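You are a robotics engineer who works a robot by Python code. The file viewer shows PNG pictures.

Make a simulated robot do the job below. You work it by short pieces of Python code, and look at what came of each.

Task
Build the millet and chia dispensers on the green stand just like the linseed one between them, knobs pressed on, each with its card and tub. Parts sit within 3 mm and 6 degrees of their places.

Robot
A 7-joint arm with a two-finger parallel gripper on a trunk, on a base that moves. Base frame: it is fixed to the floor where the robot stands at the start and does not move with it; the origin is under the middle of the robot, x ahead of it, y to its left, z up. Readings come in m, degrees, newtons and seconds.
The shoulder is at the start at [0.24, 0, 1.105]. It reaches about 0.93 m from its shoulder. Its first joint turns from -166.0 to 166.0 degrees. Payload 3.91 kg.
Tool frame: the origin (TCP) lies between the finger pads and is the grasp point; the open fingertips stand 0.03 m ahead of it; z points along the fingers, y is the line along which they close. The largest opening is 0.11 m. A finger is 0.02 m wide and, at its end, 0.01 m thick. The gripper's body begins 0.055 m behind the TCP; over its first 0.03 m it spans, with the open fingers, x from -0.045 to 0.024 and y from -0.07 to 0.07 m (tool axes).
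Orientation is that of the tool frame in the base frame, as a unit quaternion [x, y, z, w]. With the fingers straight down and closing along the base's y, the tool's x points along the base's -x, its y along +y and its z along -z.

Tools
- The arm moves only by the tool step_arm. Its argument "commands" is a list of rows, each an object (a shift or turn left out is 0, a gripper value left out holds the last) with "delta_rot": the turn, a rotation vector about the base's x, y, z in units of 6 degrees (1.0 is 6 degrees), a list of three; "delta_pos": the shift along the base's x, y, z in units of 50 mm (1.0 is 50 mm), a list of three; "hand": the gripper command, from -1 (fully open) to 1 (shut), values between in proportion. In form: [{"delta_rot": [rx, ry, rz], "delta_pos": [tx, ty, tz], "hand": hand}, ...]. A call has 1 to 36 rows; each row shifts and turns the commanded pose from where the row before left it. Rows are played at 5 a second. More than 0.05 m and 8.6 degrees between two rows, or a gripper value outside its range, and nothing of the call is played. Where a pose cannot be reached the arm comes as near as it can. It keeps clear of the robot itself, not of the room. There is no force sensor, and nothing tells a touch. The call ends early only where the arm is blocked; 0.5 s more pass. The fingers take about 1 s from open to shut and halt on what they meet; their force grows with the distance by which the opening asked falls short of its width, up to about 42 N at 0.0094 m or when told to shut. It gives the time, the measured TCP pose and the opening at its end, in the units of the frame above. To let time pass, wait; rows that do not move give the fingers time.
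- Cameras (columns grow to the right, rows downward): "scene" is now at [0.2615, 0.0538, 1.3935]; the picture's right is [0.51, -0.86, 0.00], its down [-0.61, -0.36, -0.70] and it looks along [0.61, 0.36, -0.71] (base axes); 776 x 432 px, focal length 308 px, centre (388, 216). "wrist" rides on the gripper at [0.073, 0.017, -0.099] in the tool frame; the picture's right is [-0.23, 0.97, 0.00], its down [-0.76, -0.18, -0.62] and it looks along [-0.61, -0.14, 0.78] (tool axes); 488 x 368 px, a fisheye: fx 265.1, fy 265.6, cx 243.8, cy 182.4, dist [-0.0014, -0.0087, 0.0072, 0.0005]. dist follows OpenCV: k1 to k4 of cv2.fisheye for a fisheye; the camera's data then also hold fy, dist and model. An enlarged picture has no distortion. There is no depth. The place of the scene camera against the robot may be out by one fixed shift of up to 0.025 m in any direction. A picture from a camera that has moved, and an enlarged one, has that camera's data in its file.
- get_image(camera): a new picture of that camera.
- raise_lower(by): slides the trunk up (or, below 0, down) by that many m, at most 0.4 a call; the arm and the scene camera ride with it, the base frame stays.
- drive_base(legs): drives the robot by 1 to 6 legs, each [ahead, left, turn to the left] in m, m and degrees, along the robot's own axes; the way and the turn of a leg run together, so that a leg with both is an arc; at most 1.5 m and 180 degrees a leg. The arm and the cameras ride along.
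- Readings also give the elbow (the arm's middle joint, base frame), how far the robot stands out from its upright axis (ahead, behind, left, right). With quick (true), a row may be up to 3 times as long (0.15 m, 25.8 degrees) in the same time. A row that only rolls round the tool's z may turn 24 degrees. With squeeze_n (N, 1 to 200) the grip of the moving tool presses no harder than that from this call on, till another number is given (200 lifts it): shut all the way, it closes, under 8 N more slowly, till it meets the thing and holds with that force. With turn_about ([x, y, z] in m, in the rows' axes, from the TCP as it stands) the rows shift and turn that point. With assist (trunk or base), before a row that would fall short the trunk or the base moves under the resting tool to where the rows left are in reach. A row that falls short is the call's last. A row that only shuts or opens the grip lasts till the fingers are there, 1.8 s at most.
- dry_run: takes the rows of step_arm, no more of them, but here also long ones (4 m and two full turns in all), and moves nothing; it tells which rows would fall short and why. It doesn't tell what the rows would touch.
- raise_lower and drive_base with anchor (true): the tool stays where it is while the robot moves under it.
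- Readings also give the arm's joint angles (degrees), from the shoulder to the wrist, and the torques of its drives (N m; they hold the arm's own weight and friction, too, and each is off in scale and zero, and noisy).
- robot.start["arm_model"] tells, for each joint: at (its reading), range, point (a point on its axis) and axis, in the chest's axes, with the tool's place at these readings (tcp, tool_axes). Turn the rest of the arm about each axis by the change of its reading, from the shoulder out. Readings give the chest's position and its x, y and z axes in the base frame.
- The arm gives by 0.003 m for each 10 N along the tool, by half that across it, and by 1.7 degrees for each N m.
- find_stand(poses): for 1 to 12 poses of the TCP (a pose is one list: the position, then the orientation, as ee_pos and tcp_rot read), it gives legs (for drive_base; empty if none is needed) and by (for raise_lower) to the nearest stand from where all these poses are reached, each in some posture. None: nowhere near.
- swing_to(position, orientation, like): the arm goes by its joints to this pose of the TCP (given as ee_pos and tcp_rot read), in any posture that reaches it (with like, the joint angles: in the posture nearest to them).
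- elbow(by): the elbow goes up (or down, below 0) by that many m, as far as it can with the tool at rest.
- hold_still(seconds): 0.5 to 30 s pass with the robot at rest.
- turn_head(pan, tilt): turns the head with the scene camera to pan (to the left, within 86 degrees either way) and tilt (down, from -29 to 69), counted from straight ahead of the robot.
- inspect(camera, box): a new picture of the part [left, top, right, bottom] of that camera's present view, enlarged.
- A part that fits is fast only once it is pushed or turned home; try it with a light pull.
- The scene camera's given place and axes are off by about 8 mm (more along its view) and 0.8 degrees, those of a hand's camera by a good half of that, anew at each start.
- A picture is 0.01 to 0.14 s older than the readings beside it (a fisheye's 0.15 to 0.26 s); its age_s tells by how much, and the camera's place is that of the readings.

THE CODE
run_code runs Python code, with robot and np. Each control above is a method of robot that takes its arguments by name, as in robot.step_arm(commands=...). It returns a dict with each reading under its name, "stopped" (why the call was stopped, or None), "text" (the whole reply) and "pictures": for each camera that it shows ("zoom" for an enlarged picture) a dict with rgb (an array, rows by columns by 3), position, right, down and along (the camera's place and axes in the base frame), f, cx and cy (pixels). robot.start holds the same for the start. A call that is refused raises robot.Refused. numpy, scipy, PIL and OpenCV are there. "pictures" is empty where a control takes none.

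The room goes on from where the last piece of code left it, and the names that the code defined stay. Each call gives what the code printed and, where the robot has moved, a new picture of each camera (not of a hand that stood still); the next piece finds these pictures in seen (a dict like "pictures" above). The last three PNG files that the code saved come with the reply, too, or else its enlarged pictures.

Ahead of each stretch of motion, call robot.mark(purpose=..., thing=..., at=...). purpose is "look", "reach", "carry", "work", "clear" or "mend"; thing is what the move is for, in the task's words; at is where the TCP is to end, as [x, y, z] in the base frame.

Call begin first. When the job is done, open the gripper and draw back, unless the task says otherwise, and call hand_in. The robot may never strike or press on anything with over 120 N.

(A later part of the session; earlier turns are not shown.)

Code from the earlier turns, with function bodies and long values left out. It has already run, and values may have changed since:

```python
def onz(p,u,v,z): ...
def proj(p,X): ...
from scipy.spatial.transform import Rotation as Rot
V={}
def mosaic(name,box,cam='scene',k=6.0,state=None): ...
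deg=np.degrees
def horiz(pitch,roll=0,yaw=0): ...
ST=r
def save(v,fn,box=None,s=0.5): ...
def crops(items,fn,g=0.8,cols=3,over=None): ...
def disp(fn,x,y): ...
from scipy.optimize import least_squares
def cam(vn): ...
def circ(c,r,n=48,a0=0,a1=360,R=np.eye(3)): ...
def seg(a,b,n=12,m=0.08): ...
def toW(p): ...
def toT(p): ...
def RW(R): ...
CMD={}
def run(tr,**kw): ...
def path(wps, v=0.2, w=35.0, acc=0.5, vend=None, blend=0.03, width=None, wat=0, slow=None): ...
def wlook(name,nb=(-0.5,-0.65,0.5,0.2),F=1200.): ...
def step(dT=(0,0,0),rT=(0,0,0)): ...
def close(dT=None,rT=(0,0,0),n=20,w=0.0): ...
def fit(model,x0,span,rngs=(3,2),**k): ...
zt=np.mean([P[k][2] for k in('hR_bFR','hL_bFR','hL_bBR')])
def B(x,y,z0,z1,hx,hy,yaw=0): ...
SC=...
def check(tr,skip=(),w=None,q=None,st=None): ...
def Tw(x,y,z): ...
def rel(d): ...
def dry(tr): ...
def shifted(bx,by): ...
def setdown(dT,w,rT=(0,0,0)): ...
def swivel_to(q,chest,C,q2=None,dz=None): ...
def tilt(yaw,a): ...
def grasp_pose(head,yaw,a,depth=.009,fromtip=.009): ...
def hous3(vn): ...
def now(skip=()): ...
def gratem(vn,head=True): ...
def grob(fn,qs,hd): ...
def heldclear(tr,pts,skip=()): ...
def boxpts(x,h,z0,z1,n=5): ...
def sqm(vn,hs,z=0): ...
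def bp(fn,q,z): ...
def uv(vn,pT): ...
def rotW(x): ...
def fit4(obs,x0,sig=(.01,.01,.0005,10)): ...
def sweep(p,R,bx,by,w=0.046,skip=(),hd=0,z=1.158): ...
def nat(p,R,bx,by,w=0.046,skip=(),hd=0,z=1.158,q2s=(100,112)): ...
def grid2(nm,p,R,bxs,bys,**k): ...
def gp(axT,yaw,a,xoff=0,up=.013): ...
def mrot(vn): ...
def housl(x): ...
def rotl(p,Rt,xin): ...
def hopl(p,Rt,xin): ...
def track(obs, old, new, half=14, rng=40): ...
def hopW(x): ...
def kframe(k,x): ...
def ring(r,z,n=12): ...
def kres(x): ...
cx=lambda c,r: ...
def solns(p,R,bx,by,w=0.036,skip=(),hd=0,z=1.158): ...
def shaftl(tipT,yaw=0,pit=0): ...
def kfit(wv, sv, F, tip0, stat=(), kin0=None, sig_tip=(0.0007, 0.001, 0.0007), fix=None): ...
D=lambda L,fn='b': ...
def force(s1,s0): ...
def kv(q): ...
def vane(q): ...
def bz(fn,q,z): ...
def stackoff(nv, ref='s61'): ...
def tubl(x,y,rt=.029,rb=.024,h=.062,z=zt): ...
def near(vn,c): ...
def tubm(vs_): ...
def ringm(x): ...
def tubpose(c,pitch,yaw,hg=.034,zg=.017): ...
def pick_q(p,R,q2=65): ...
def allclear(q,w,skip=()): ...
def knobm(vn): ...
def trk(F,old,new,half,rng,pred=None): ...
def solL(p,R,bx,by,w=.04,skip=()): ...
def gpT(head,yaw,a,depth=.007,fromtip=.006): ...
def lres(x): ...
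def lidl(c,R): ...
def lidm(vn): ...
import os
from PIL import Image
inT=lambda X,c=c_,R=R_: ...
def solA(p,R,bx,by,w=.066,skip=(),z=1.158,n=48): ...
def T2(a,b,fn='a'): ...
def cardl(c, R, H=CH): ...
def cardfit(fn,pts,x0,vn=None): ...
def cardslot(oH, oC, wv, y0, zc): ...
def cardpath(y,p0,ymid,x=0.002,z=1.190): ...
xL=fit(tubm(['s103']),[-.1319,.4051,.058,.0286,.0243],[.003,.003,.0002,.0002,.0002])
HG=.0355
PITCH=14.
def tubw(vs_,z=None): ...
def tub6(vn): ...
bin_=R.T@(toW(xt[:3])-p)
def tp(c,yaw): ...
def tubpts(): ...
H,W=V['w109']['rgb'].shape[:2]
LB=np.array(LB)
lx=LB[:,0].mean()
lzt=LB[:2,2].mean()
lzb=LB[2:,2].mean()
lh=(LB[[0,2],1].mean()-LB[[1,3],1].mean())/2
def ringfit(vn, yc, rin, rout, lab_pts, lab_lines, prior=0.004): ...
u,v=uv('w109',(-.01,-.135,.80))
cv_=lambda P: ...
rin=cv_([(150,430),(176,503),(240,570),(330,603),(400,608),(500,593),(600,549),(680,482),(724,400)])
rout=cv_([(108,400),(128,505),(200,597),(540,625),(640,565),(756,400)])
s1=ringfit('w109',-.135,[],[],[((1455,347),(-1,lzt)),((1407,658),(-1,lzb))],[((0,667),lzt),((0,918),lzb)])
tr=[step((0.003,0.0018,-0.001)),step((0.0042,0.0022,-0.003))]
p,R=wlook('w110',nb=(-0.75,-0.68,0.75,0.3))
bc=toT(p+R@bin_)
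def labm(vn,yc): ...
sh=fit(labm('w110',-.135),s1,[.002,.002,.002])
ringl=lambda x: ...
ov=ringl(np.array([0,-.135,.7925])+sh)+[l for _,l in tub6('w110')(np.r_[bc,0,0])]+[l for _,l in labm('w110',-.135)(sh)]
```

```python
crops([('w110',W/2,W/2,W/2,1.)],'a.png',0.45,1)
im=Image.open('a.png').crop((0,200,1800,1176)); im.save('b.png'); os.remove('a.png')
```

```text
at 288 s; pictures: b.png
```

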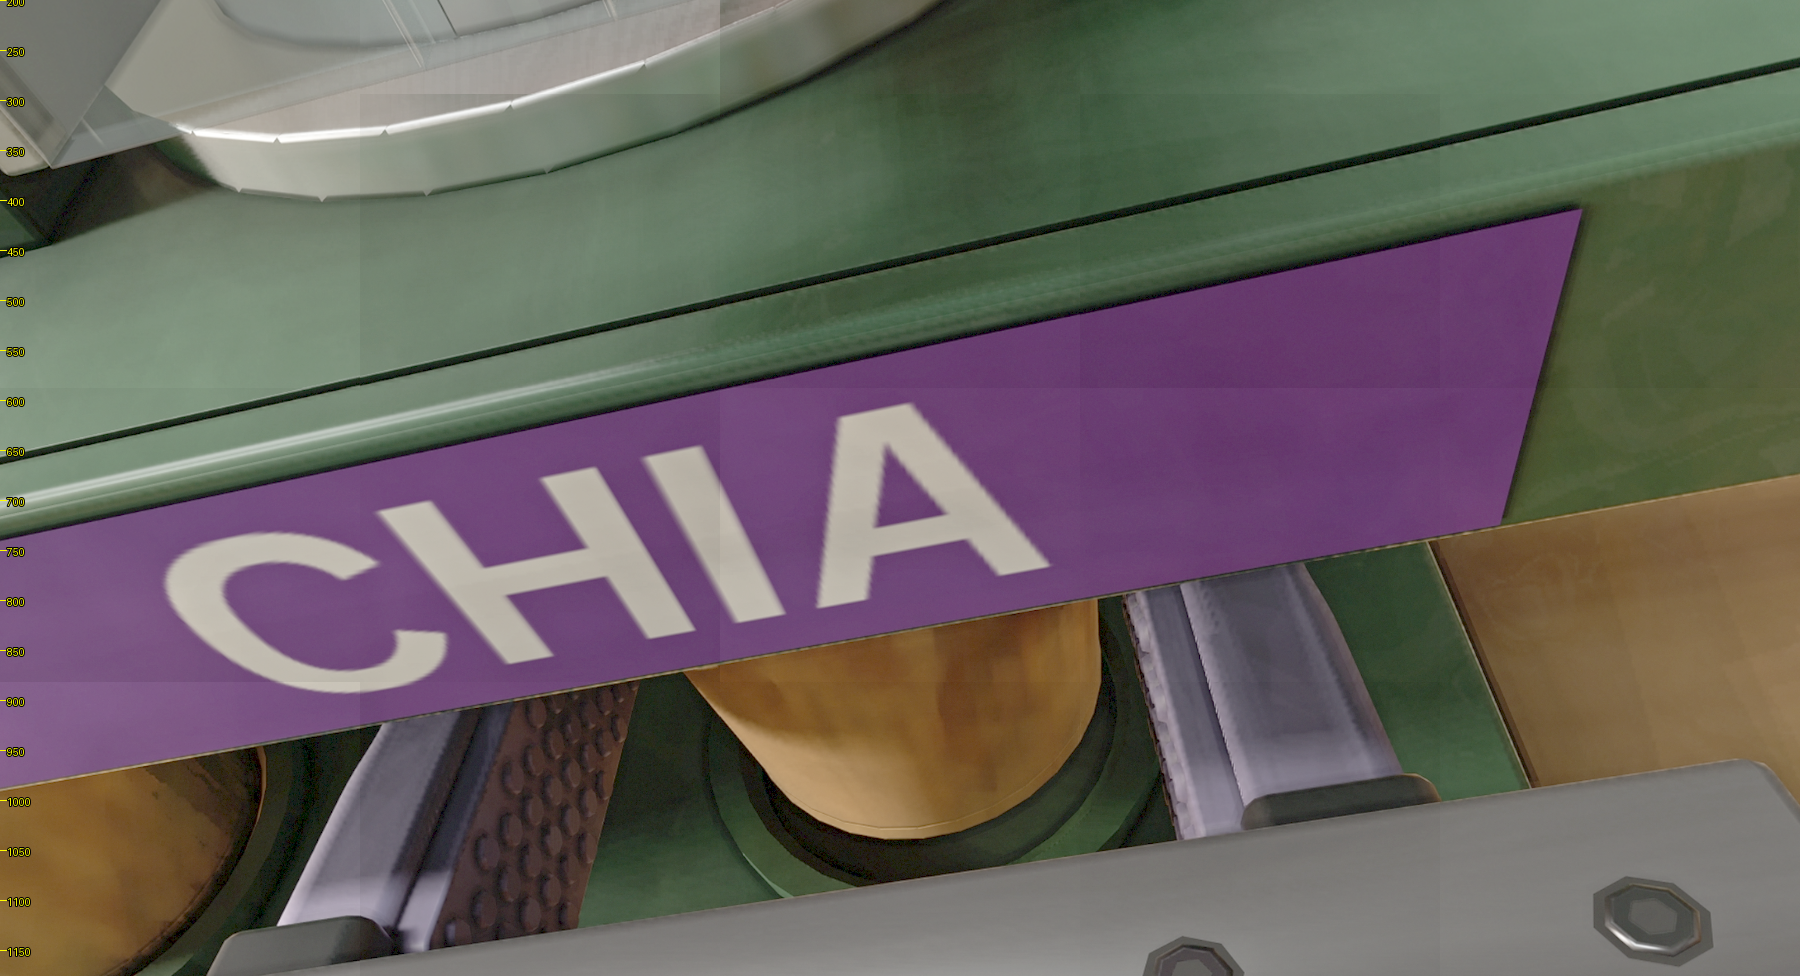

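```python
sh=ringfit('w110',-.135,[],[],[((1581,409),(-1,lzt)),((1500,724),(-1,lzb))],[((0,740),lzt),((0,988),lzb)])
print('tub bottom - seat (mm)',((bc-(np.array([0,-.135,.788])+sh))*1e3).round(1))
ov=ringl(np.array([0,-.135,.7925])+sh)+[l for _,l in tub6('w110')(np.r_[bc,0,0])][2:]+[toW(circ(np.array([0,-.135,.788])+sh,.0243))]
crops([('w110',930,930,260,2)],'a.png',0.38,2,over=ov)
```

```text
shift mm [ 1.9  1.6 -0.1] [-0.03  0.01  0.02] 0.0332 
 [ 0.2 -0.1 -0.2  0.2 -0.1  0.2  0.5  0.4 -0.  -0.2  0.1  0.1  0. ]
tub bottom - seat (mm) [1.1 0.2 9.9]
at 288 s; pictures: a.png
```

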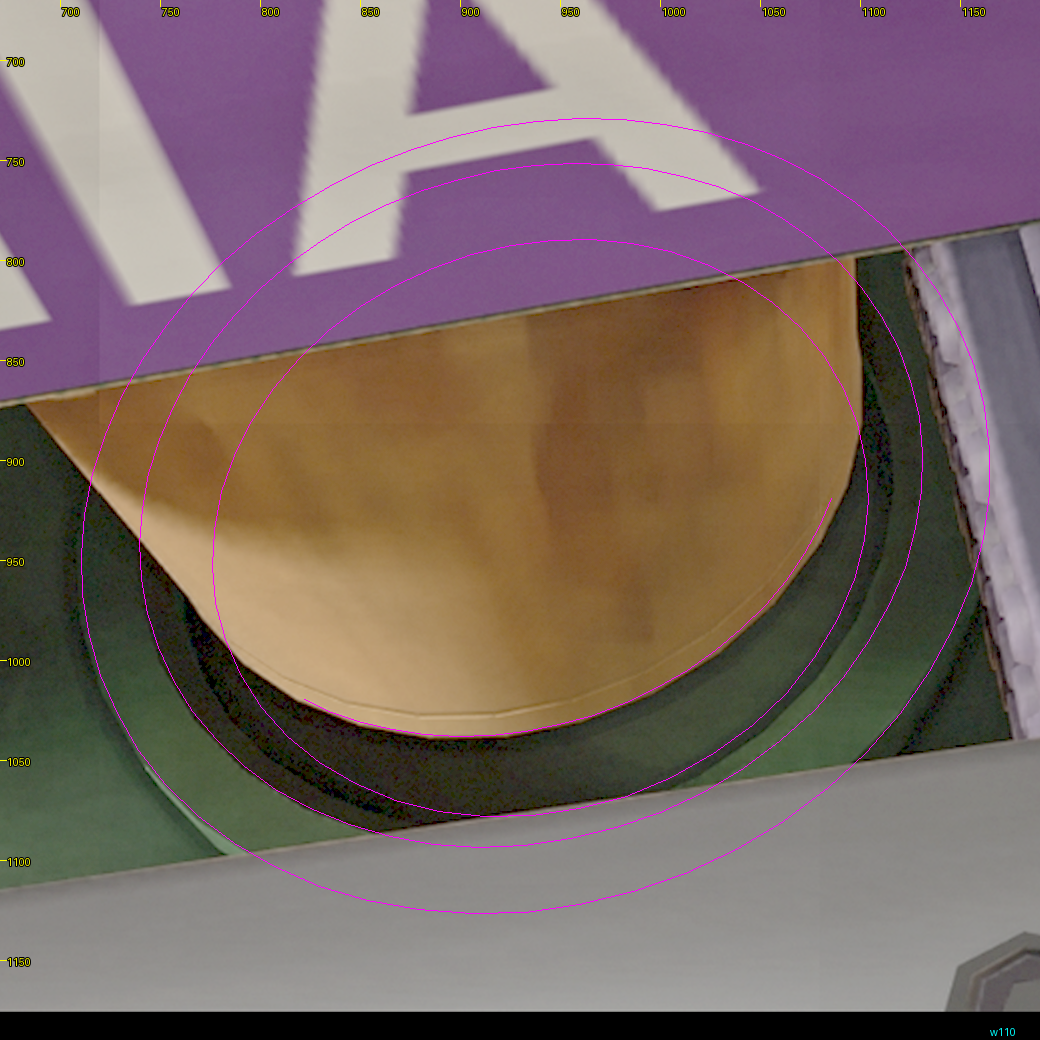

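```python
s0=ST
tr=[step((-0.0004,0,-0.004)),step((-0.0006,0,-0.0078))]
r=run(tr); print(force(ST,s0))
p,R=wlook('w111',nb=(-0.75,-0.68,0.75,0.3))
bc=toT(p+R@bin_); print(bc.round(4)); print(now())
crops([('w111',W/2,W/2,W/2,1.)],'a.png',0.42,1,over=[l for _,l in tub6('w111')(np.r_[bc,0,0])][2:])
im=Image.open('a.png').crop((0,200,1800,1176)); im.save('b.png'); os.remove('a.png')
```

```text
t 288.3 stop None T [-0.017 -0.136  0.831] err mm [-3.3 -3.2  0.9] deg [-0.04 -0.25  0.08] w 0.0552 
 q [-35.4, 85.2, 130.5, 105.6, 13.5, -73.6, 55.0] tau [-1.09, 15.01, -5.99, 0.32, 0.54, -0.46, -0.11] elbowT [-0.301  0.132  1.105] chest z 1.157
[ 0.1  0.1 -1.9]
w111 tool T [-0.0163 -0.1344  0.8293] vs cmd [-2.6 -1.6 -0.8] [-0.04 -0.23  0.01]
[ 0.002  -0.1342  0.7885]
{'finger': (0.022, 'finger', 'ringC'), 'hand': (0.016, 'body', 'plate'), 'arm': (0.028, 'flange', 'holdM')}
at 288 s; pictures: scene, wrist, b.png
```

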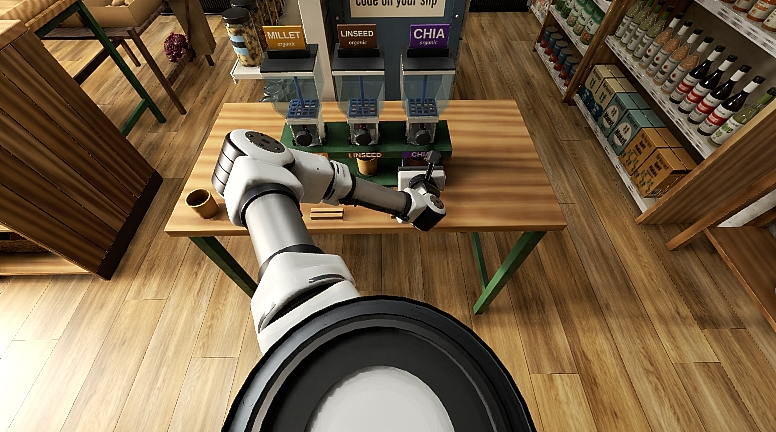

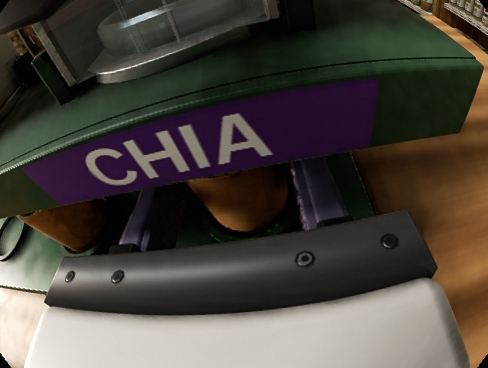

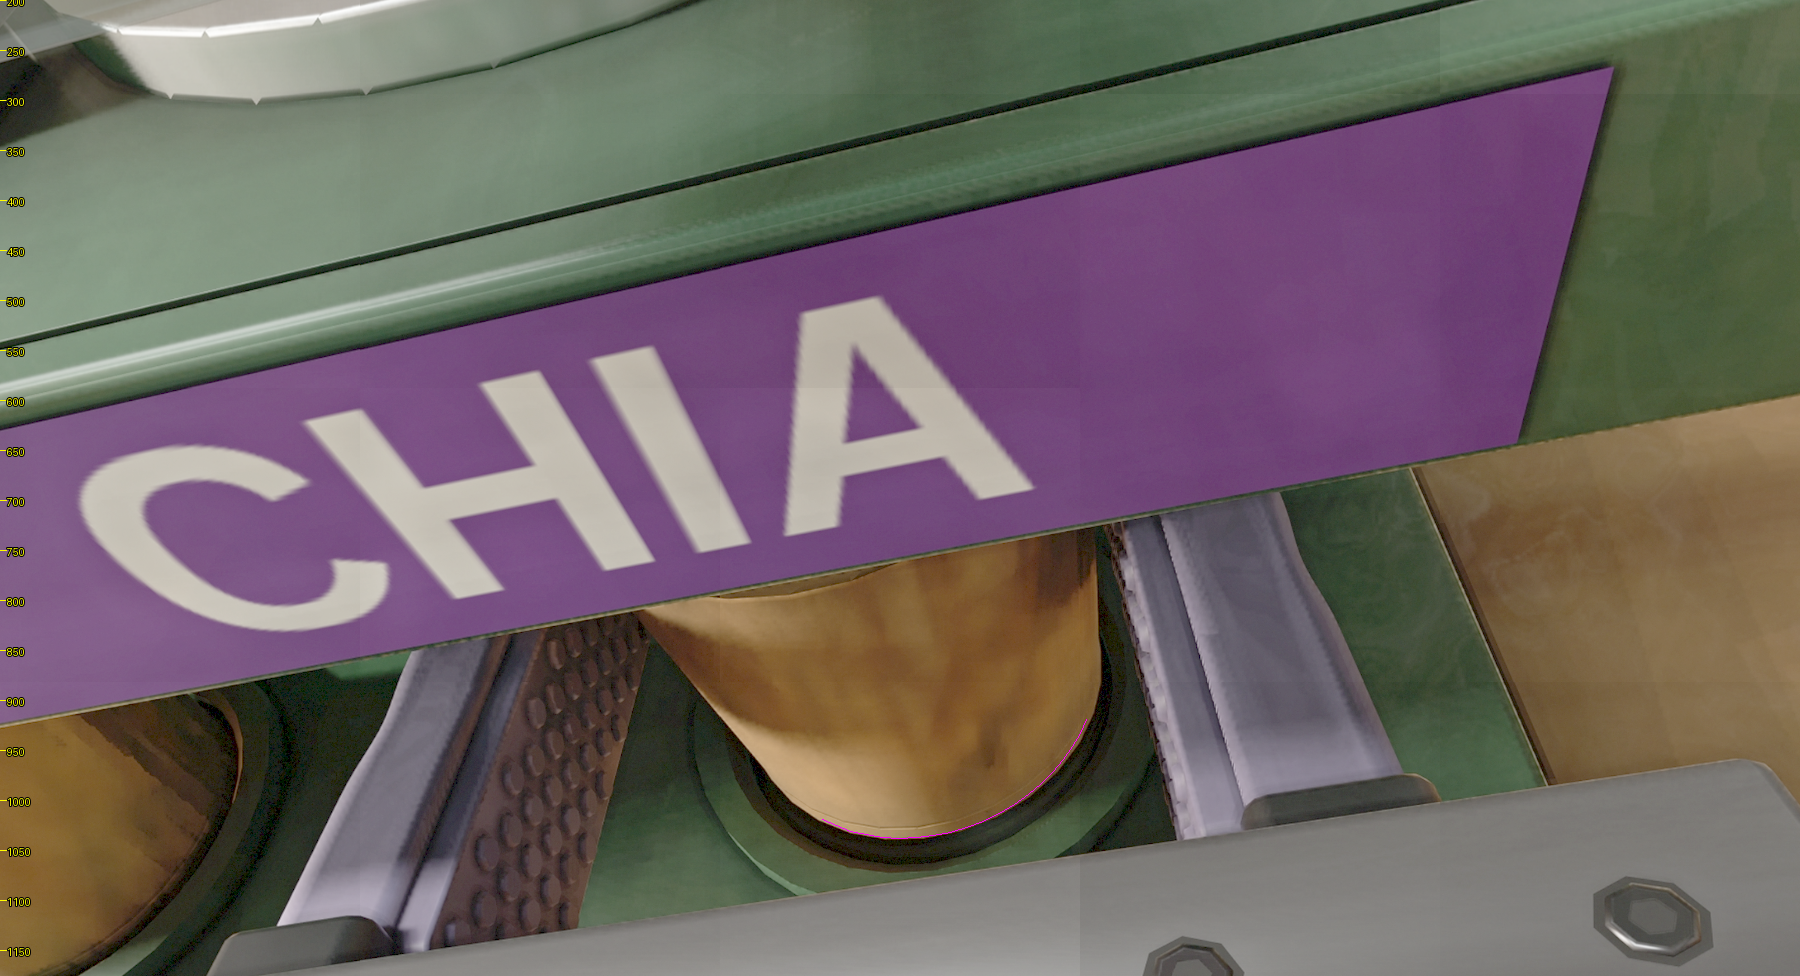

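```python
sh=ringfit('w111',-.135,[],[],[((1613,267),(-1,lzt)),((1517,642),(-1,lzb))],[((0,630),lzt),((0,923),lzb)])
print('tub bottom - seat (mm)',((bc-(np.array([0,-.135,.788])+sh))*1e3).round(1))
ov=ringl(np.array([0,-.135,.7925])+sh)+[toW(circ(np.array([0,-.135,.788])+sh,.0243))]
crops([('w111',930,930,260,2)],'a.png',0.38,2,over=ov)
```

```text
shift mm [ 1.   0.6 -3.8] [ 0.02 -0.01 -0.02] 0.0332 
 [ 0.  -0.2 -0.1  0.1 -0.1  0.   0.3  0.2 -1.   0.1 -0.  -0.1  0. ]
tub bottom - seat (mm) [0.9 0.2 4.3]
at 288 s; pictures: a.png
```

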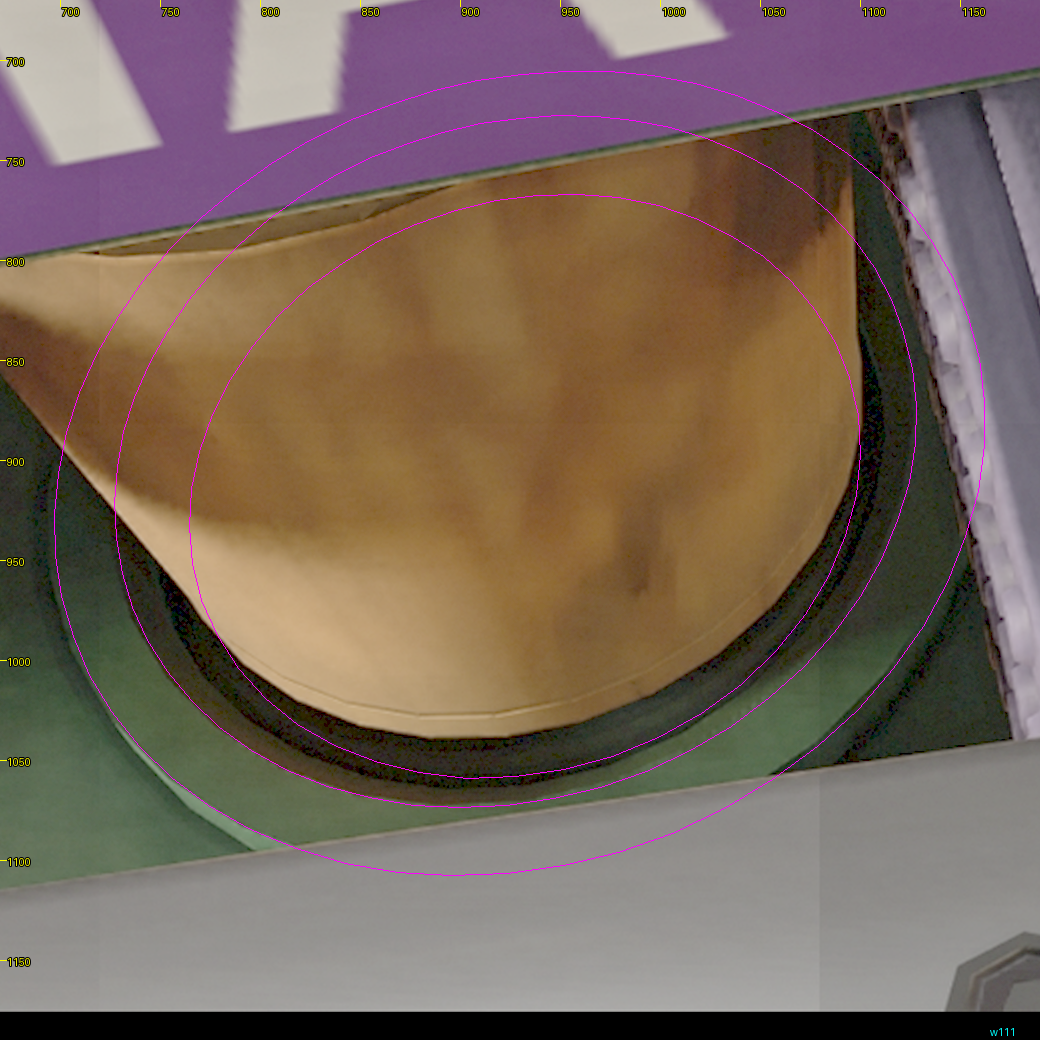

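```python
p,R=wlook('w112',nb=(-1.15,-0.55,0.75,0.3),F=900.)
it=[]
for sy in(1,-1):
    for z in(lzt,lzb):
        u,v=uv('w112',(lx+.001,-.135+sy*lh,z)); it.append(('w112',u,v,110,2.))
crops(it,'a.png',0.42,4)
```

```text
w112 tool T [-0.0163 -0.1344  0.8293] vs cmd [-2.6 -1.6 -0.8] [-0.04 -0.23  0.01]
at 288 s; pictures: a.png
```

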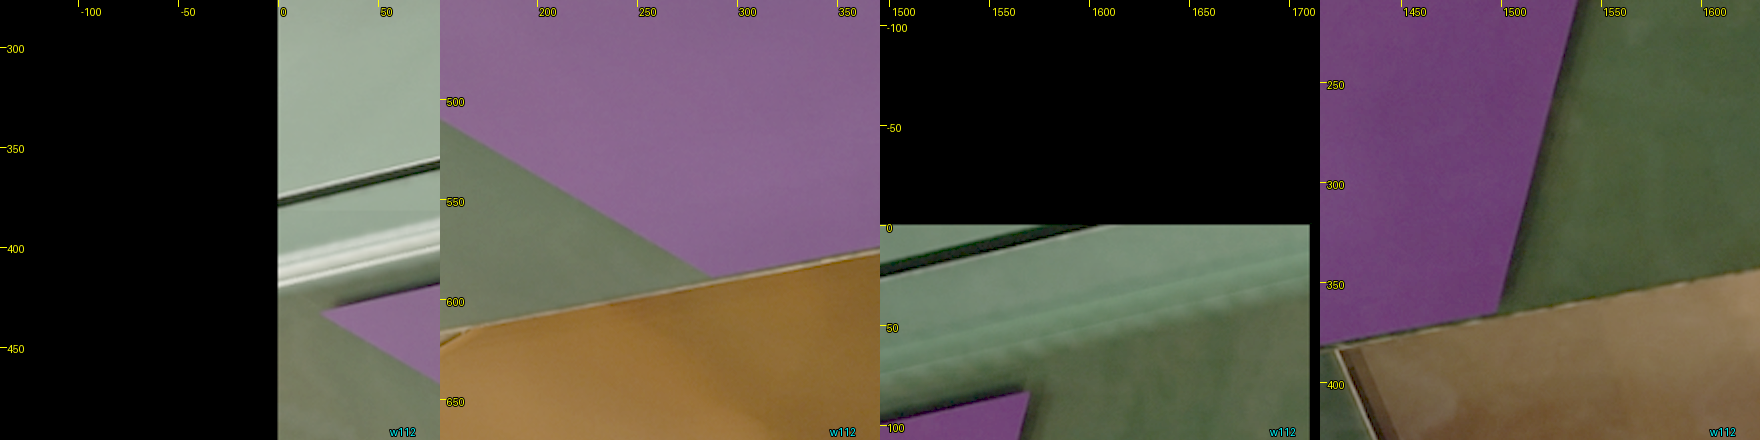

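```python
q=[disp('a',*a)[1] for a in((321,313),(711,276),(1030,391),(1497,312))]
sh=ringfit('w112',-.135,[],[],[(q[0],(1,lzt)),(q[1],(1,lzb)),(q[2],(-1,lzt)),(q[3],(-1,lzb))],[])
print('tub bottom - seat (mm)',((bc-(np.array([0,-.135,.788])+sh))*1e3).round(1))
```

```text
shift mm [ 0.6  0.9 -3.5] [ 0.02 -0.01 -0.01] 0.0332 
 [-0.3 -0.2  0.6  0.4 -0.  -0.3 -0.2  0.4  0.2  0.2 -0.9  0.1 -0.1 -0.   0. ]
tub bottom - seat (mm) [ 1.4 -0.1  4. ]
at 288 s; pictures: none, as the robot has not moved
```

```python
s0=ST
tr=[step((-0.0003,0,-0.003))]
r=run(tr); print(force(ST,s0))
p,R=wlook('w113',nb=(-1.25,-0.68,0.8,0.3),F=900.)
bc=toT(p+R@bin_); print(bc.round(4)); print(now())
it=[]
for sy in(1,-1):
    for z in(lzt,lzb):
        u,v=uv('w113',np.array((lx,-.135+sy*lh,z))+sh); it.append(('w113',u,v,110,2.))
crops(it,'a.png',0.42,4)
u,v=uv('w113',np.array((-.01,-.135,.788))+sh)
crops([('w113',u,v,195,2.67)],'b.png',0.38,2,over=[l for _,l in tub6('w113')(np.r_[bc,0,0])])
```

```text
t 288.6 stop None T [-0.017  -0.136   0.8309] err mm [-3.  -3.2  3.8] deg [-0.07 -0.5   0.07] w 0.0552 
 q [-35.4, 85.1, 130.5, 105.5, 13.7, -73.7, 55.0] tau [-1.0, 12.8, -4.14, 0.32, -0.11, -0.02, -0.06] elbowT [-0.299  0.136  1.103] chest z 1.1572
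[-0.1  0.  -4.4]
w113 tool T [-0.0167 -0.1357  0.8306] vs cmd [-2.7 -2.9  3.5] [-0.12 -0.52  0.03]
[ 0.0017 -0.1356  0.7899]
{'finger': (0.023, 'finger', 'ringC'), 'hand': (0.016, 'body', 'plate'), 'arm': (0.028, 'flange', 'holdM')}
at 289 s; pictures: scene, wrist, a.png, b.png
```

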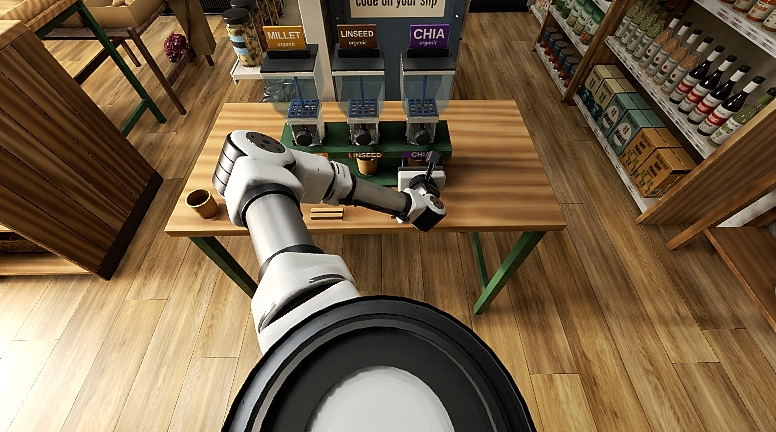

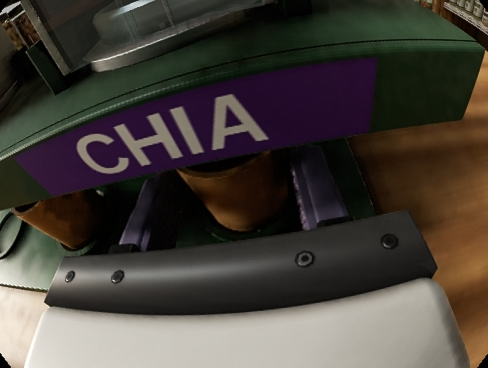

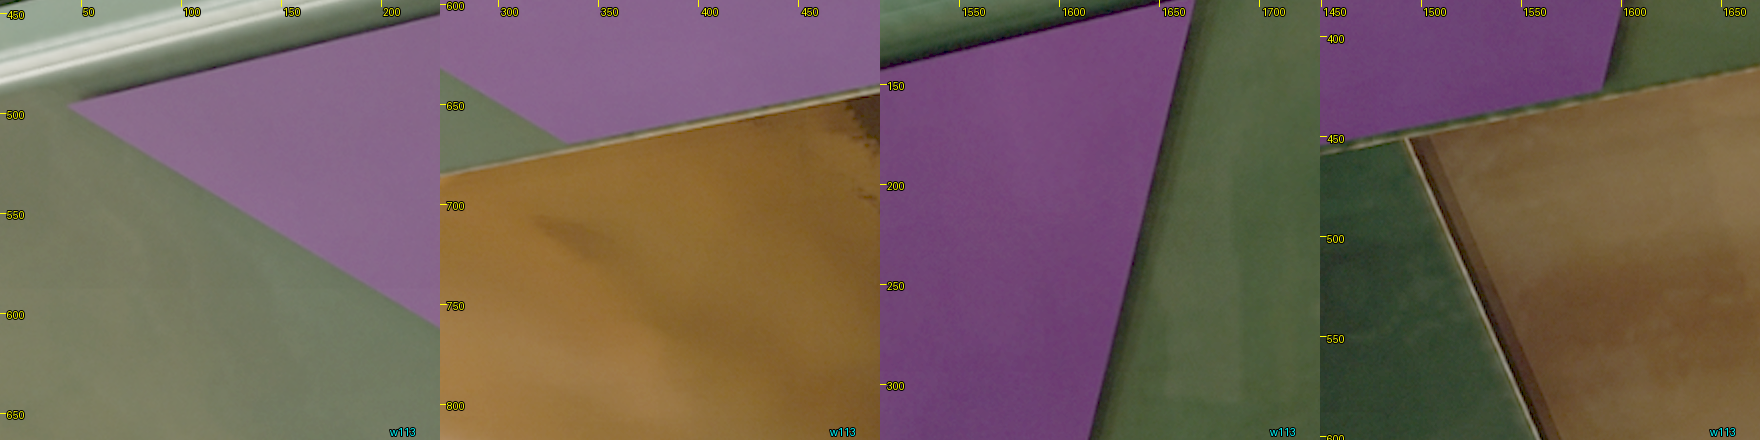

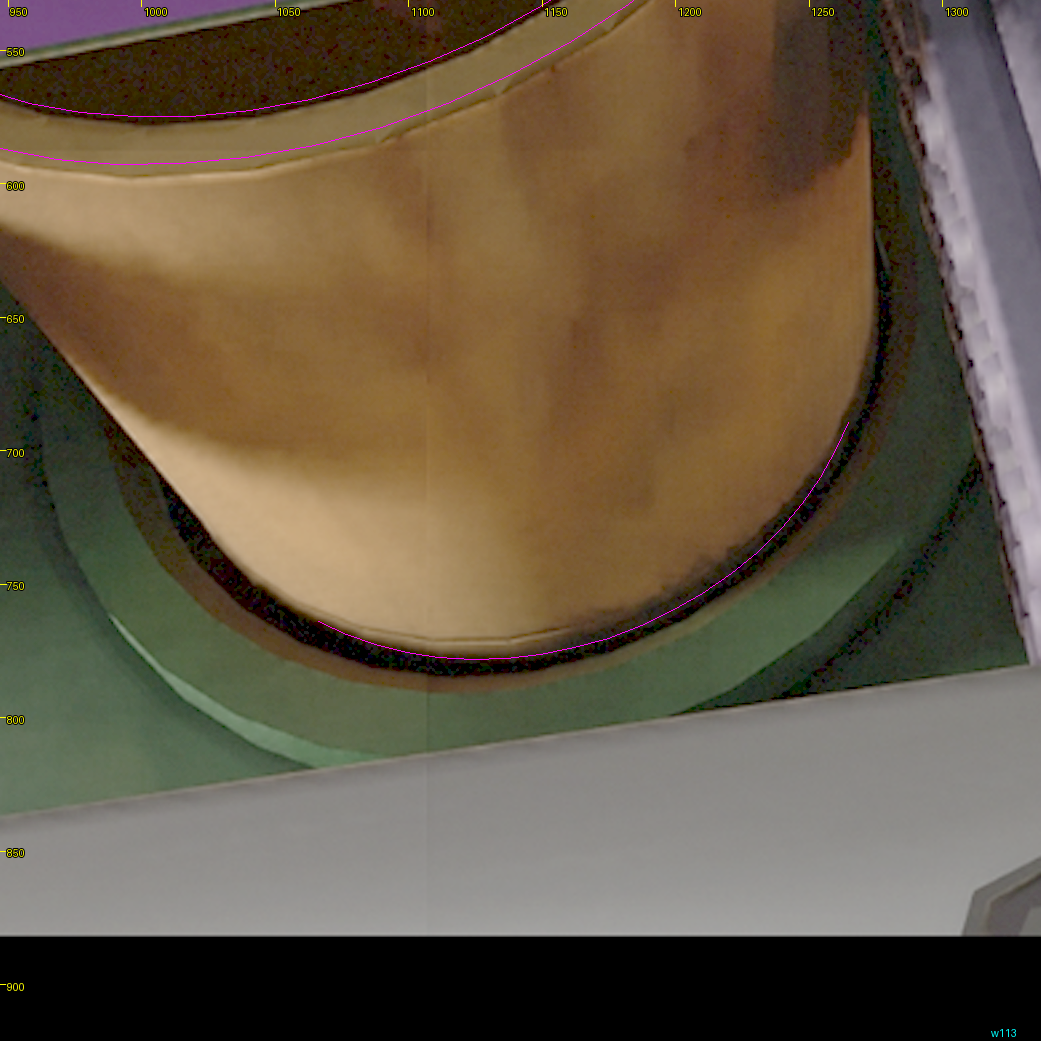

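```python
robot.mark(purpose='clear',thing='tub for chia',at=list(rel((-.0015,-.0015,.003))))
r=setdown((-.0015,-.0015,.003),0.072)
SC['tubC']=B(0,-.135,.788,.846,.027,.027)
yL=25
pgL,RgL=tubpose((xL[0],xL[1],zt),PITCH,yL,hg=HG+.0015); print(pgL.round(4))
preL=pgL-RgL[:,2]*.055+[0,0,.004]; pre2=pgL-RgL[:,2]*.085+[0,-.01,.012]
tr=path([(rel((-.035,0,.006)),None),(rel((-.085,0.005,.018)),None),(Tw(-.15,0.05,.86),RW(horiz(PITCH,180,8))),(Tw(-.215,0.28,.855),RW(horiz(PITCH,180,20))),(Tw(*pre2),RW(RgL)),(Tw(*preL),RW(RgL))],v=0.22,w=40,acc=.35,blend=0.02,width=0.075,wat=0.3,slow=(0.015,0.06))
Q=check(tr); dry(tr)
chest=np.array(ST['chest position']); C=np.array(ST['chest axes']).T
print([allclear(q,t[2])[0] for q,t in zip(Q,tr)])
print(deg(Q[::2]).round(0)); print([toT(t[0]).round(4).tolist() for t in tr[:5]])
```

```text
t 289.3 stop None T [-0.0158 -0.1373  0.8311] err mm [-0.4 -3.   1. ] deg [-0.    0.07  0.07] w 0.0719 
 q [-35.2, 85.3, 130.2, 105.7, 12.9, -73.7, 55.3] tau [-1.22, 16.27, -7.07, 0.41, 0.81, -0.47, -0.02] elbowT [-0.301  0.135  1.104] chest z 1.1569
[-0.1476  0.3973  0.8197]
18 rows; clear {'finger': (0.008, 'finger', 'tubC', 0), 'hand': (0.015, 'body', 'holdM', 1), 'arm': (0.03, 'flange', 'holdM', 0)} 
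 q end [-81. 104. 154. 106.  40. -59.  20.] limit margin [ 81.  17.  -7.  17. 124.  30. 116.]
['every row is in reach']
[(8, 'finger', 'tubC'), (8, 'finger', 'tubC'), (22, 'body', 'holdM'), (33, 'body', 'holdM'), (41, 'body', 'holdM'), (49, 'finger', 'deck'), (49, 'finger', 'holdC'), (50, 'finger', 'holdC'), (49, 'finger', 'holdC'), (48, 'finger', 'holdC'), (49, 'finger', 'holdC'), (61, 'finger', 'table'), (61, 'finger', 'table'), (50, 'finger', 'tubL'), (51, 'finger', 'tubL'), (40, 'finger', 'tubL'), (30, 'finger', 'tubL'), (25, 'finger', 'tubL')]
[[-36.  86. 131. 107.  13. -74.  55.]
 [-39.  87. 133. 118.  15. -82.  56.]
 [-48.  90. 138. 126.  19. -84.  53.]
 [-58.  96. 143. 130.  24. -81.  49.]
 [-67. 100. 147. 130.  30. -77.  43.]
 [-75. 104. 151. 127.  35. -72.  36.]
 [-81. 107. 154. 122.  39. -67.  28.]
 [-83. 107. 154. 114.  40. -62.  23.]
 [-82. 105. 154. 108.  40. -59.  21.]]
[[-0.0243, -0.1343, 0.8316], [-0.0468, -0.1339, 0.8357], [-0.0825, -0.1309, 0.8438], [-0.1073, -0.1048, 0.8497], [-0.1189, -0.0625, 0.8525]]
at 289 s; pictures: scene, wrist
```

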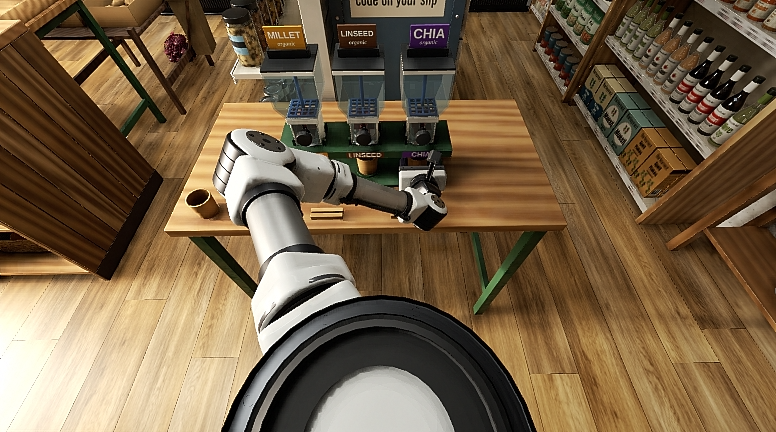

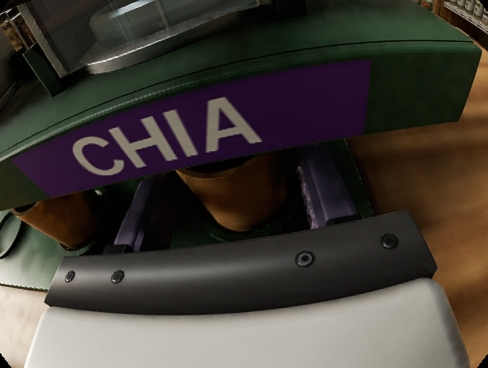

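```python
robot.mark(purpose='reach',thing='tub for millet',at=list(Tw(*pgL)))
r=run(tr)
p,R=wlook('w114',nb=(-0.65,-0.68,0.55,0.25)); mosaic('s114',(335,130,465,200),state=ST)
print(now())
x=fit(tubw(['w114']),[xL[0],xL[1],zt],[.005,.005,.003])
u,v=uv('w114',(*xL[:2],.81))
crops([('w114',u,v,400,1.)],'a.png',0.7,1,over=[l for _,l in tubw(['w114'])(x)])
it=[]
for P in((0,0,.81),(0,-.135,.81)):
    u,v=uv('s114',P); it.append(('s114',u,v,110,3.5))
crops(it,'b.png',0.6,2,over=tubl(0,0,.0286,.0243,.058,.788)+tubl(0,-.135,.0286,.0243,.058,.788))
```

```text
t 293.4 stop None T [-0.1968  0.3735  0.8386] err mm [-0.8 -1.3  1.6] deg [-0.13  0.08  0.09] w 0.0748 
 q [-103.1, 88.0, 130.9, 107.1, 42.8, -40.4, 46.7] tau [-0.74, 14.61, -7.15, 0.46, 0.54, -0.67, -0.06] elbowT [-0.657  0.314  1.12 ] chest z 1.154
w114 tool T [-0.1973  0.374   0.8379] vs cmd [-1.3 -0.8  0.9] [-0.16  0.06 -0.06]
{'finger': (0.026, 'finger', 'tubL'), 'hand': (0.066, 'body', 'table'), 'arm': (0.114, 'flange', 'table')}
score 0.95 {'w114': (0.77, 0.54)} [-0.1299  0.4066  0.7782]
at 293 s; pictures: scene, wrist, a.png, b.png
```

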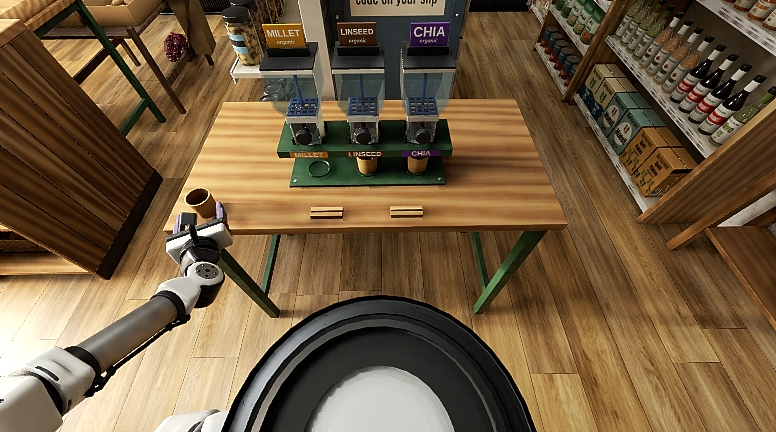

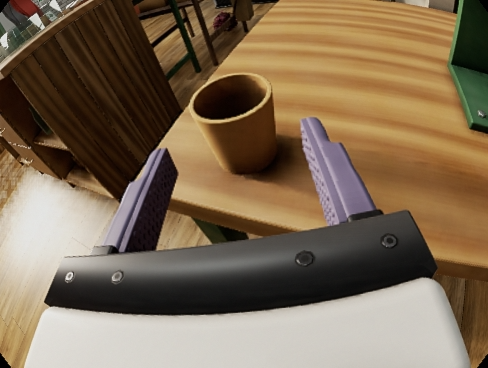

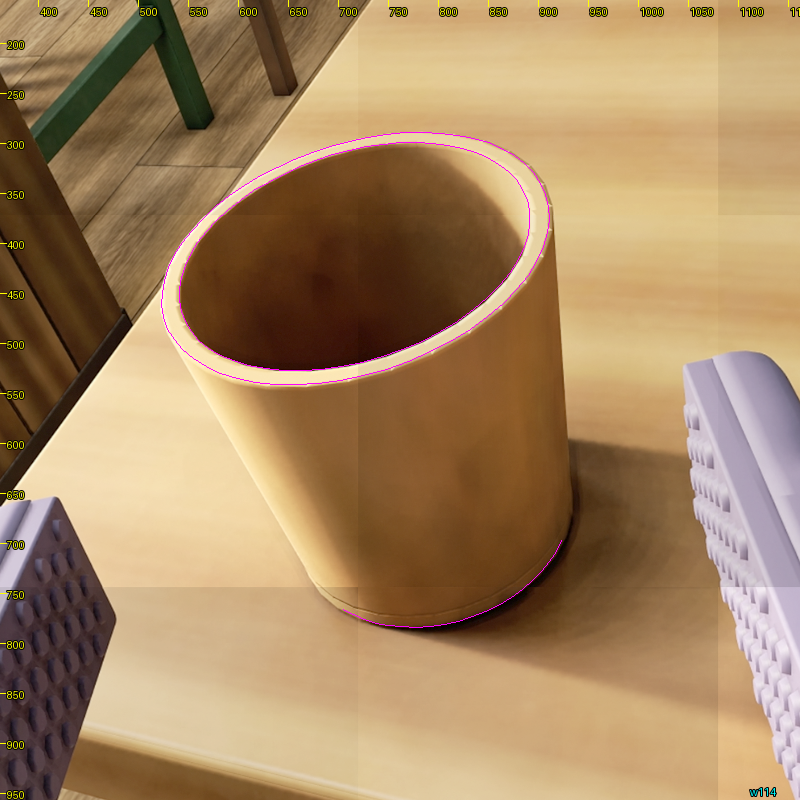

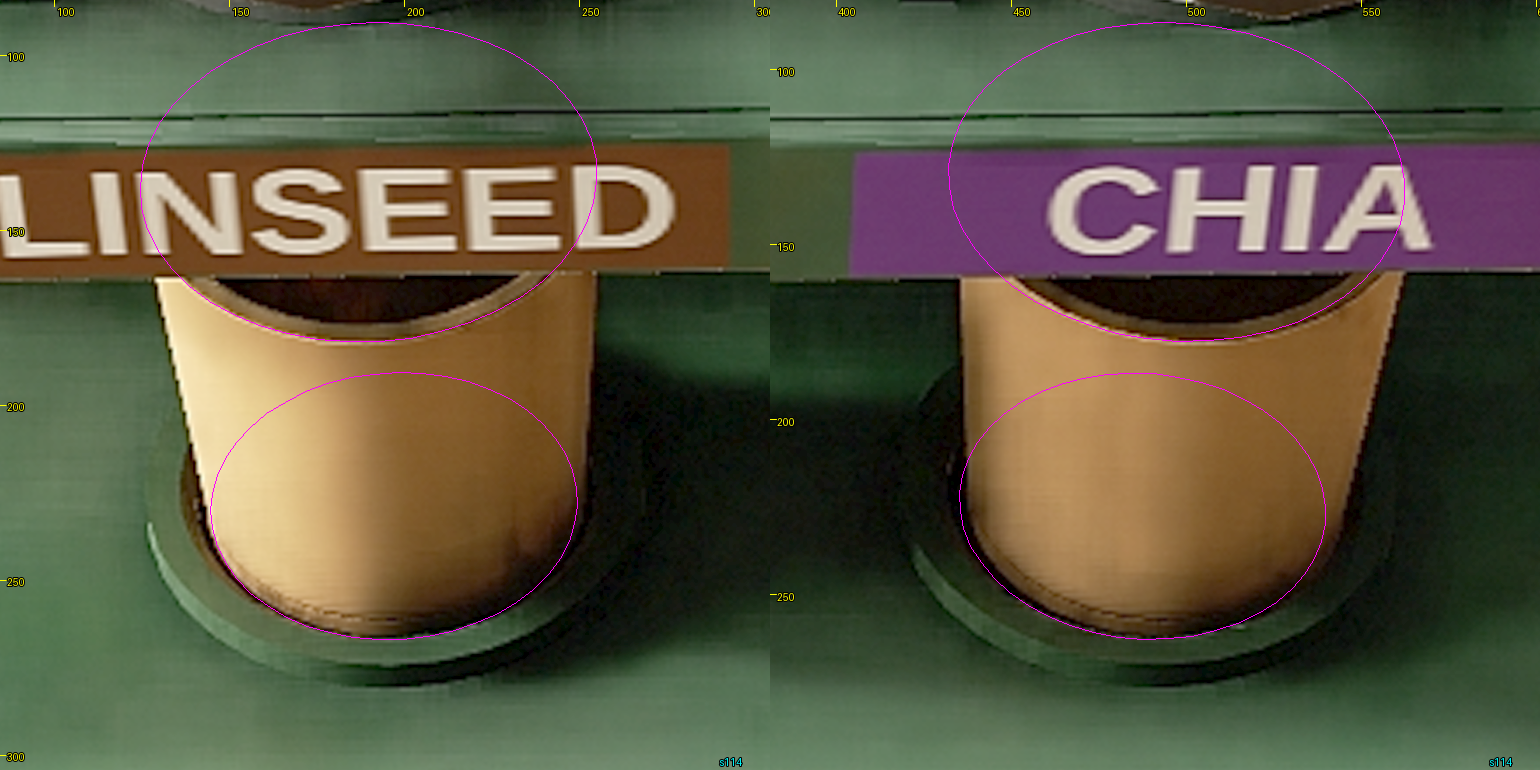

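```python
tg=pgL+np.array([.0012,.0022,-.0008]); d=tg-toT(CMD['p'])
tr=path([(rel(d*[.55,.55,.85]),None),(rel(d),None)],v=0.08,blend=0.01,slow=(0.008,0.03))
check(tr,skip=('tubL',))
r=run(tr)
p,R=wlook('w115',nb=(-0.65,-0.68,0.55,0.25))
x=fit(tubw(['w115']),x,[.004,.004,.003]); print('in tool',(R.T@(toW(x[:3]+[0,0,HG])-p)).round(4)); print(now(skip=('tubL',)))
save(V['w115'],'a.png',s=.4)
```

```text
6 rows; clear {'finger': (0.024, 'finger', 'table', 5), 'hand': (0.021, 'body', 'table', 5), 'arm': (0.061, 'flange', 'table', 5)} 
 q end [-96.  84. 129.  95.  43. -37.  44.] limit margin [ 62.  37.  16.  42. 121.  75. 126.]
t 294.9 stop None T [-0.1488  0.3982  0.8199] err mm [-2.4 -1.4  1. ] deg [-0.13  0.08  0.09] w 0.0748 
 q [-96.2, 83.9, 128.5, 95.8, 42.8, -36.8, 44.8] tau [-1.29, 16.21, -7.62, 0.51, 0.46, -0.72, -0.02] elbowT [-0.613  0.314  1.093] chest z 1.154
w115 tool T [-0.1494  0.3974  0.8203] vs cmd [-3.  -2.1  1.3] [-0.12 -0.03  0.01]
score 0.93 {'w115': (1.77, 0.43)} [-0.131   0.4068  0.7805]
in tool [ 0.0008 -0.0007  0.0211]
{'finger': (0.026, 'finger', 'table'), 'hand': (0.023, 'body', 'table'), 'arm': (0.064, 'flange', 'table')}
at 295 s; pictures: scene, wrist, a.png
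```

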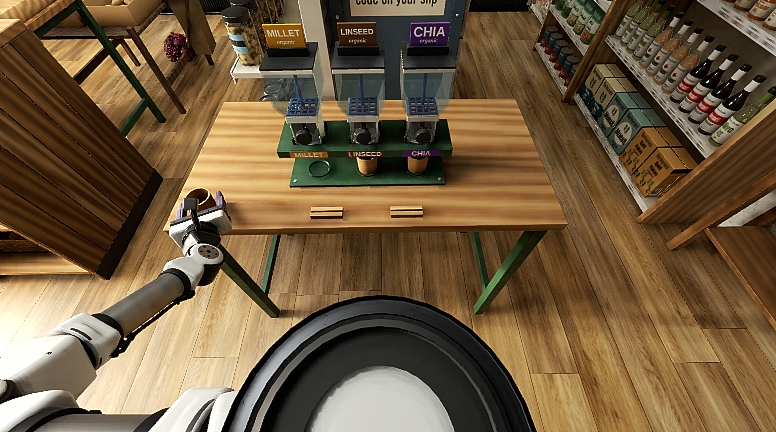

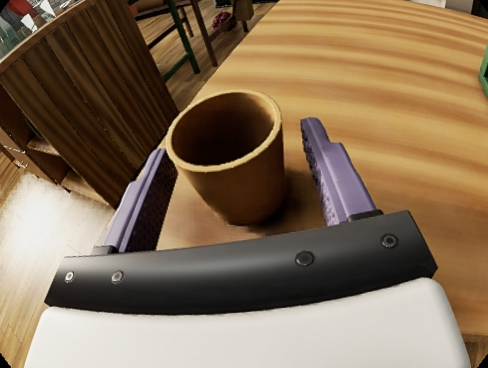

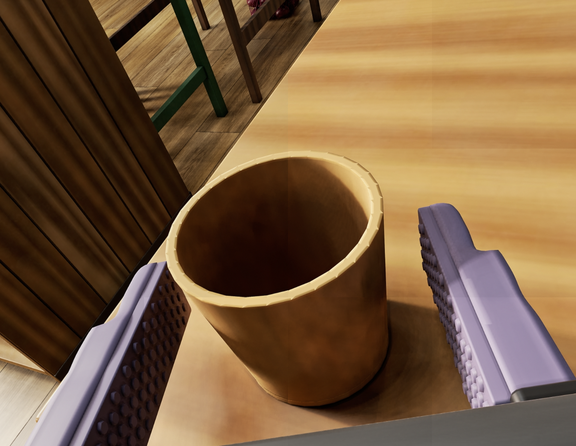

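```python
r=close(n=12)
p,R=wlook('w116',nb=(-0.65,-0.68,0.55,0.25))
xt=fit(tub6('w116'),[*x[:3],0,0],[.003,.003,.002,.04,.04]); print(xt[:3].round(4),deg(xt[3:]).round(2))
u,v=uv('w116',(*xt[:2],.815))
crops([('w116',u,v,400,1.)],'a.png',0.7,1,over=[l for _,l in tub6('w116')(xt)])
bin_=R.T@(toW(xt[:3])-p); print(bin_.round(4))
SC.pop('tubL',None)
tr=path([(rel((0,0,.022)),None),tp((-.10,.30,.806),15),tp((-.06,.175,.802),3),tp((-.03,.140,.801),0),tp((.001,.136,.8005),0)],v=0.16,acc=.35,blend=0.014,slow=(0.02,0.035))
Q=check(tr,w=.055); dry(tr); heldclear(tr,tubpts())
chest=np.array(ST['chest position']); C=np.array(ST['chest axes']).T
print([allclear(q,.055)[0] for q in Q]); print(deg(Q[::3]).round(0))
```

```text
t 296.9 stop None T [-0.1488  0.3981  0.8199] err mm [-2.4 -1.5  1. ] deg [-0.22  0.07  0.02] w 0.055 
 q [-96.2, 83.9, 128.5, 95.8, 42.8, -36.7, 44.8] tau [-1.13, 16.42, -7.57, 0.41, 0.45, -0.72, -0.03] elbowT [-0.613  0.314  1.093] chest z 1.154
w116 tool T [-0.1494  0.3974  0.8203] vs cmd [-3.  -2.1  1.3] [-0.14 -0.04  0.01]
score 0.92 {'w116': (9.0, 0.41)} [-0.132   0.4058  0.7802 -0.0012 -0.0002]
[-0.132   0.4058  0.7802] [-0.07 -0.01]
[-0.0342 -0.0003  0.0284]
15 rows; clear {'finger': (0.02, 'finger', 'deck', 14), 'hand': (0.018, 'body', 'deck', 14), 'arm': (0.039, 'flange', 'holdC', 12)} 
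 q end [-74.  84. 126. 102.  36. -38.  54.] limit margin [ 68.  37.  18.  37. 122.  75. 117.]
['every row is in reach']
held 9table 22table 24table 25table 26table 26table 17plate 15plate 12ringM 8ringM 8ringM 8ringM 8ringM 8ringM 8ringM
[(28, 'body', 'table'), (39, 'body', 'table'), (38, 'body', 'table'), (38, 'body', 'table'), (39, 'body', 'table'), (39, 'body', 'table'), (36, 'finger', 'deck'), (35, 'finger', 'deck'), (33, 'finger', 'deck'), (22, 'body', 'holdC'), (20, 'body', 'holdC'), (22, 'body', 'holdC'), (23, 'body', 'holdC'), (21, 'finger', 'deck'), (18, 'body', 'deck')]
[[-96.  85. 128.  96.  42. -37.  45.]
 [-94.  87. 128. 104.  40. -38.  48.]
 [-89.  86. 129. 109.  40. -40.  52.]
 [-81.  85. 128. 109.  39. -40.  54.]
 [-75.  84. 126. 104.  37. -39.  55.]]
at 297 s; pictures: scene, wrist, a.png
```

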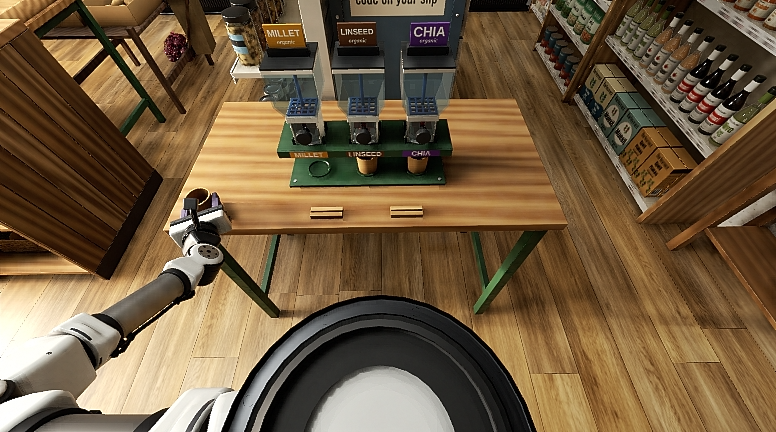

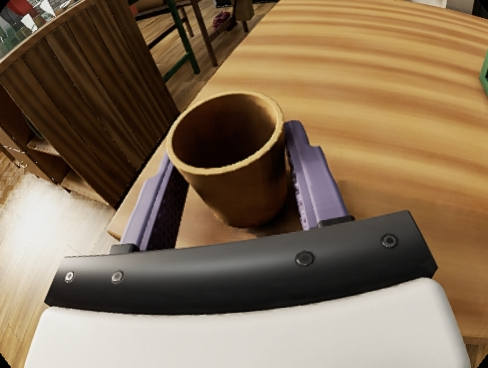

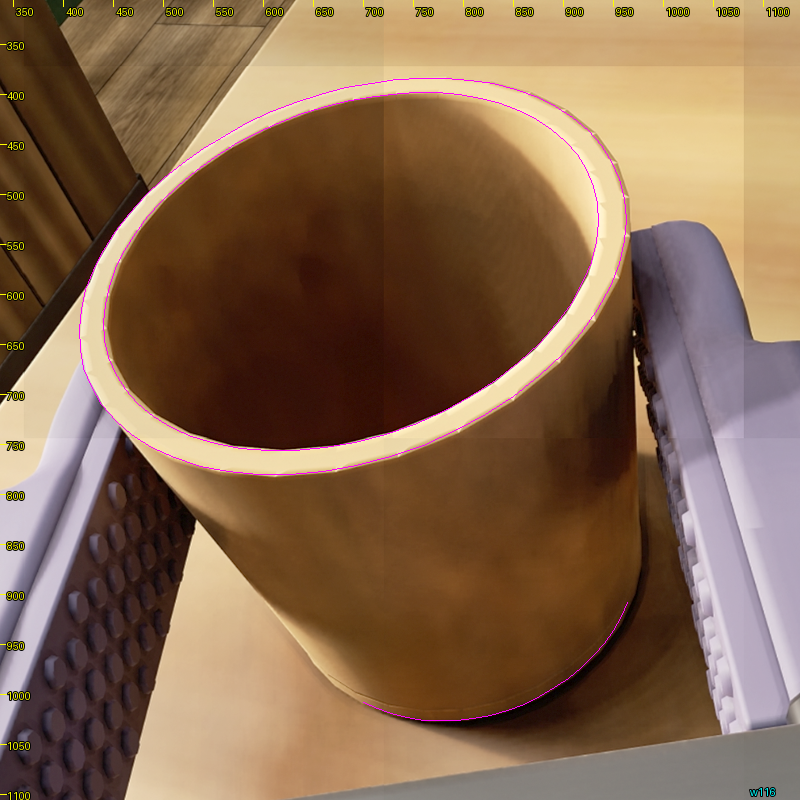

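```python
tr=path([(rel((0,0,.022)),None),tp((-.10,.30,.806),15),tp((-.06,.175,.802),3),tp((-.03,.140,.801),0),tp((.0028,.1362,.800),0)],v=0.16,acc=.35,blend=0.014,slow=(0.02,0.035))
assert dry(tr)
robot.mark(purpose='carry',thing='tub for millet',at=list(tp((0,.135,.788),0)[0]))
r=run(tr+[tr[-1]])
p,R=wlook('w117',nb=(-1.25,-0.68,0.8,0.3),F=900.)
bc=toT(p+R@bin_); print(bc.round(4)); print(now())
it=[]
for sy in(1,-1):
    for z in(lzt,lzb):
        u,v=uv('w117',np.array((lx+.001,.135+sy*lh,z))); it.append(('w117',u,v,110,2.))
crops(it,'a.png',0.5,4)
u,v=uv('w117',np.array((-.005,.135,.792)))
crops([('w117',u,v,195,2.67)],'b.png',0.42,2,over=[l for _,l in tub6('w117')(np.r_[bc,0,0])]+ringl([0,.135,.7925]))
```

```text
['every row is in reach']
t 300.5 stop None T [-0.0187  0.1335  0.8411] err mm [-2.2 -2.4  1. ] deg [ 0.26 -0.03  0.29] w 0.055 
 q [-73.8, 82.2, 125.5, 101.9, 36.8, -38.6, 55.5] tau [-1.41, 14.66, -7.87, 0.84, 0.61, -0.51, -0.04] elbowT [-0.474  0.286  1.091] chest z 1.1596
w117 tool T [-0.0184  0.1337  0.8402] vs cmd [-1.8 -2.2  0.2] [0.26 0.06 0.24]
[0.0009 0.1343 0.8002]
{'finger': (0.021, 'finger', 'deck'), 'hand': (0.019, 'body', 'deck'), 'arm': (0.038, 'flange', 'holdC')}
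at 301 s; pictures: scene, wrist, a.png, b.png
```

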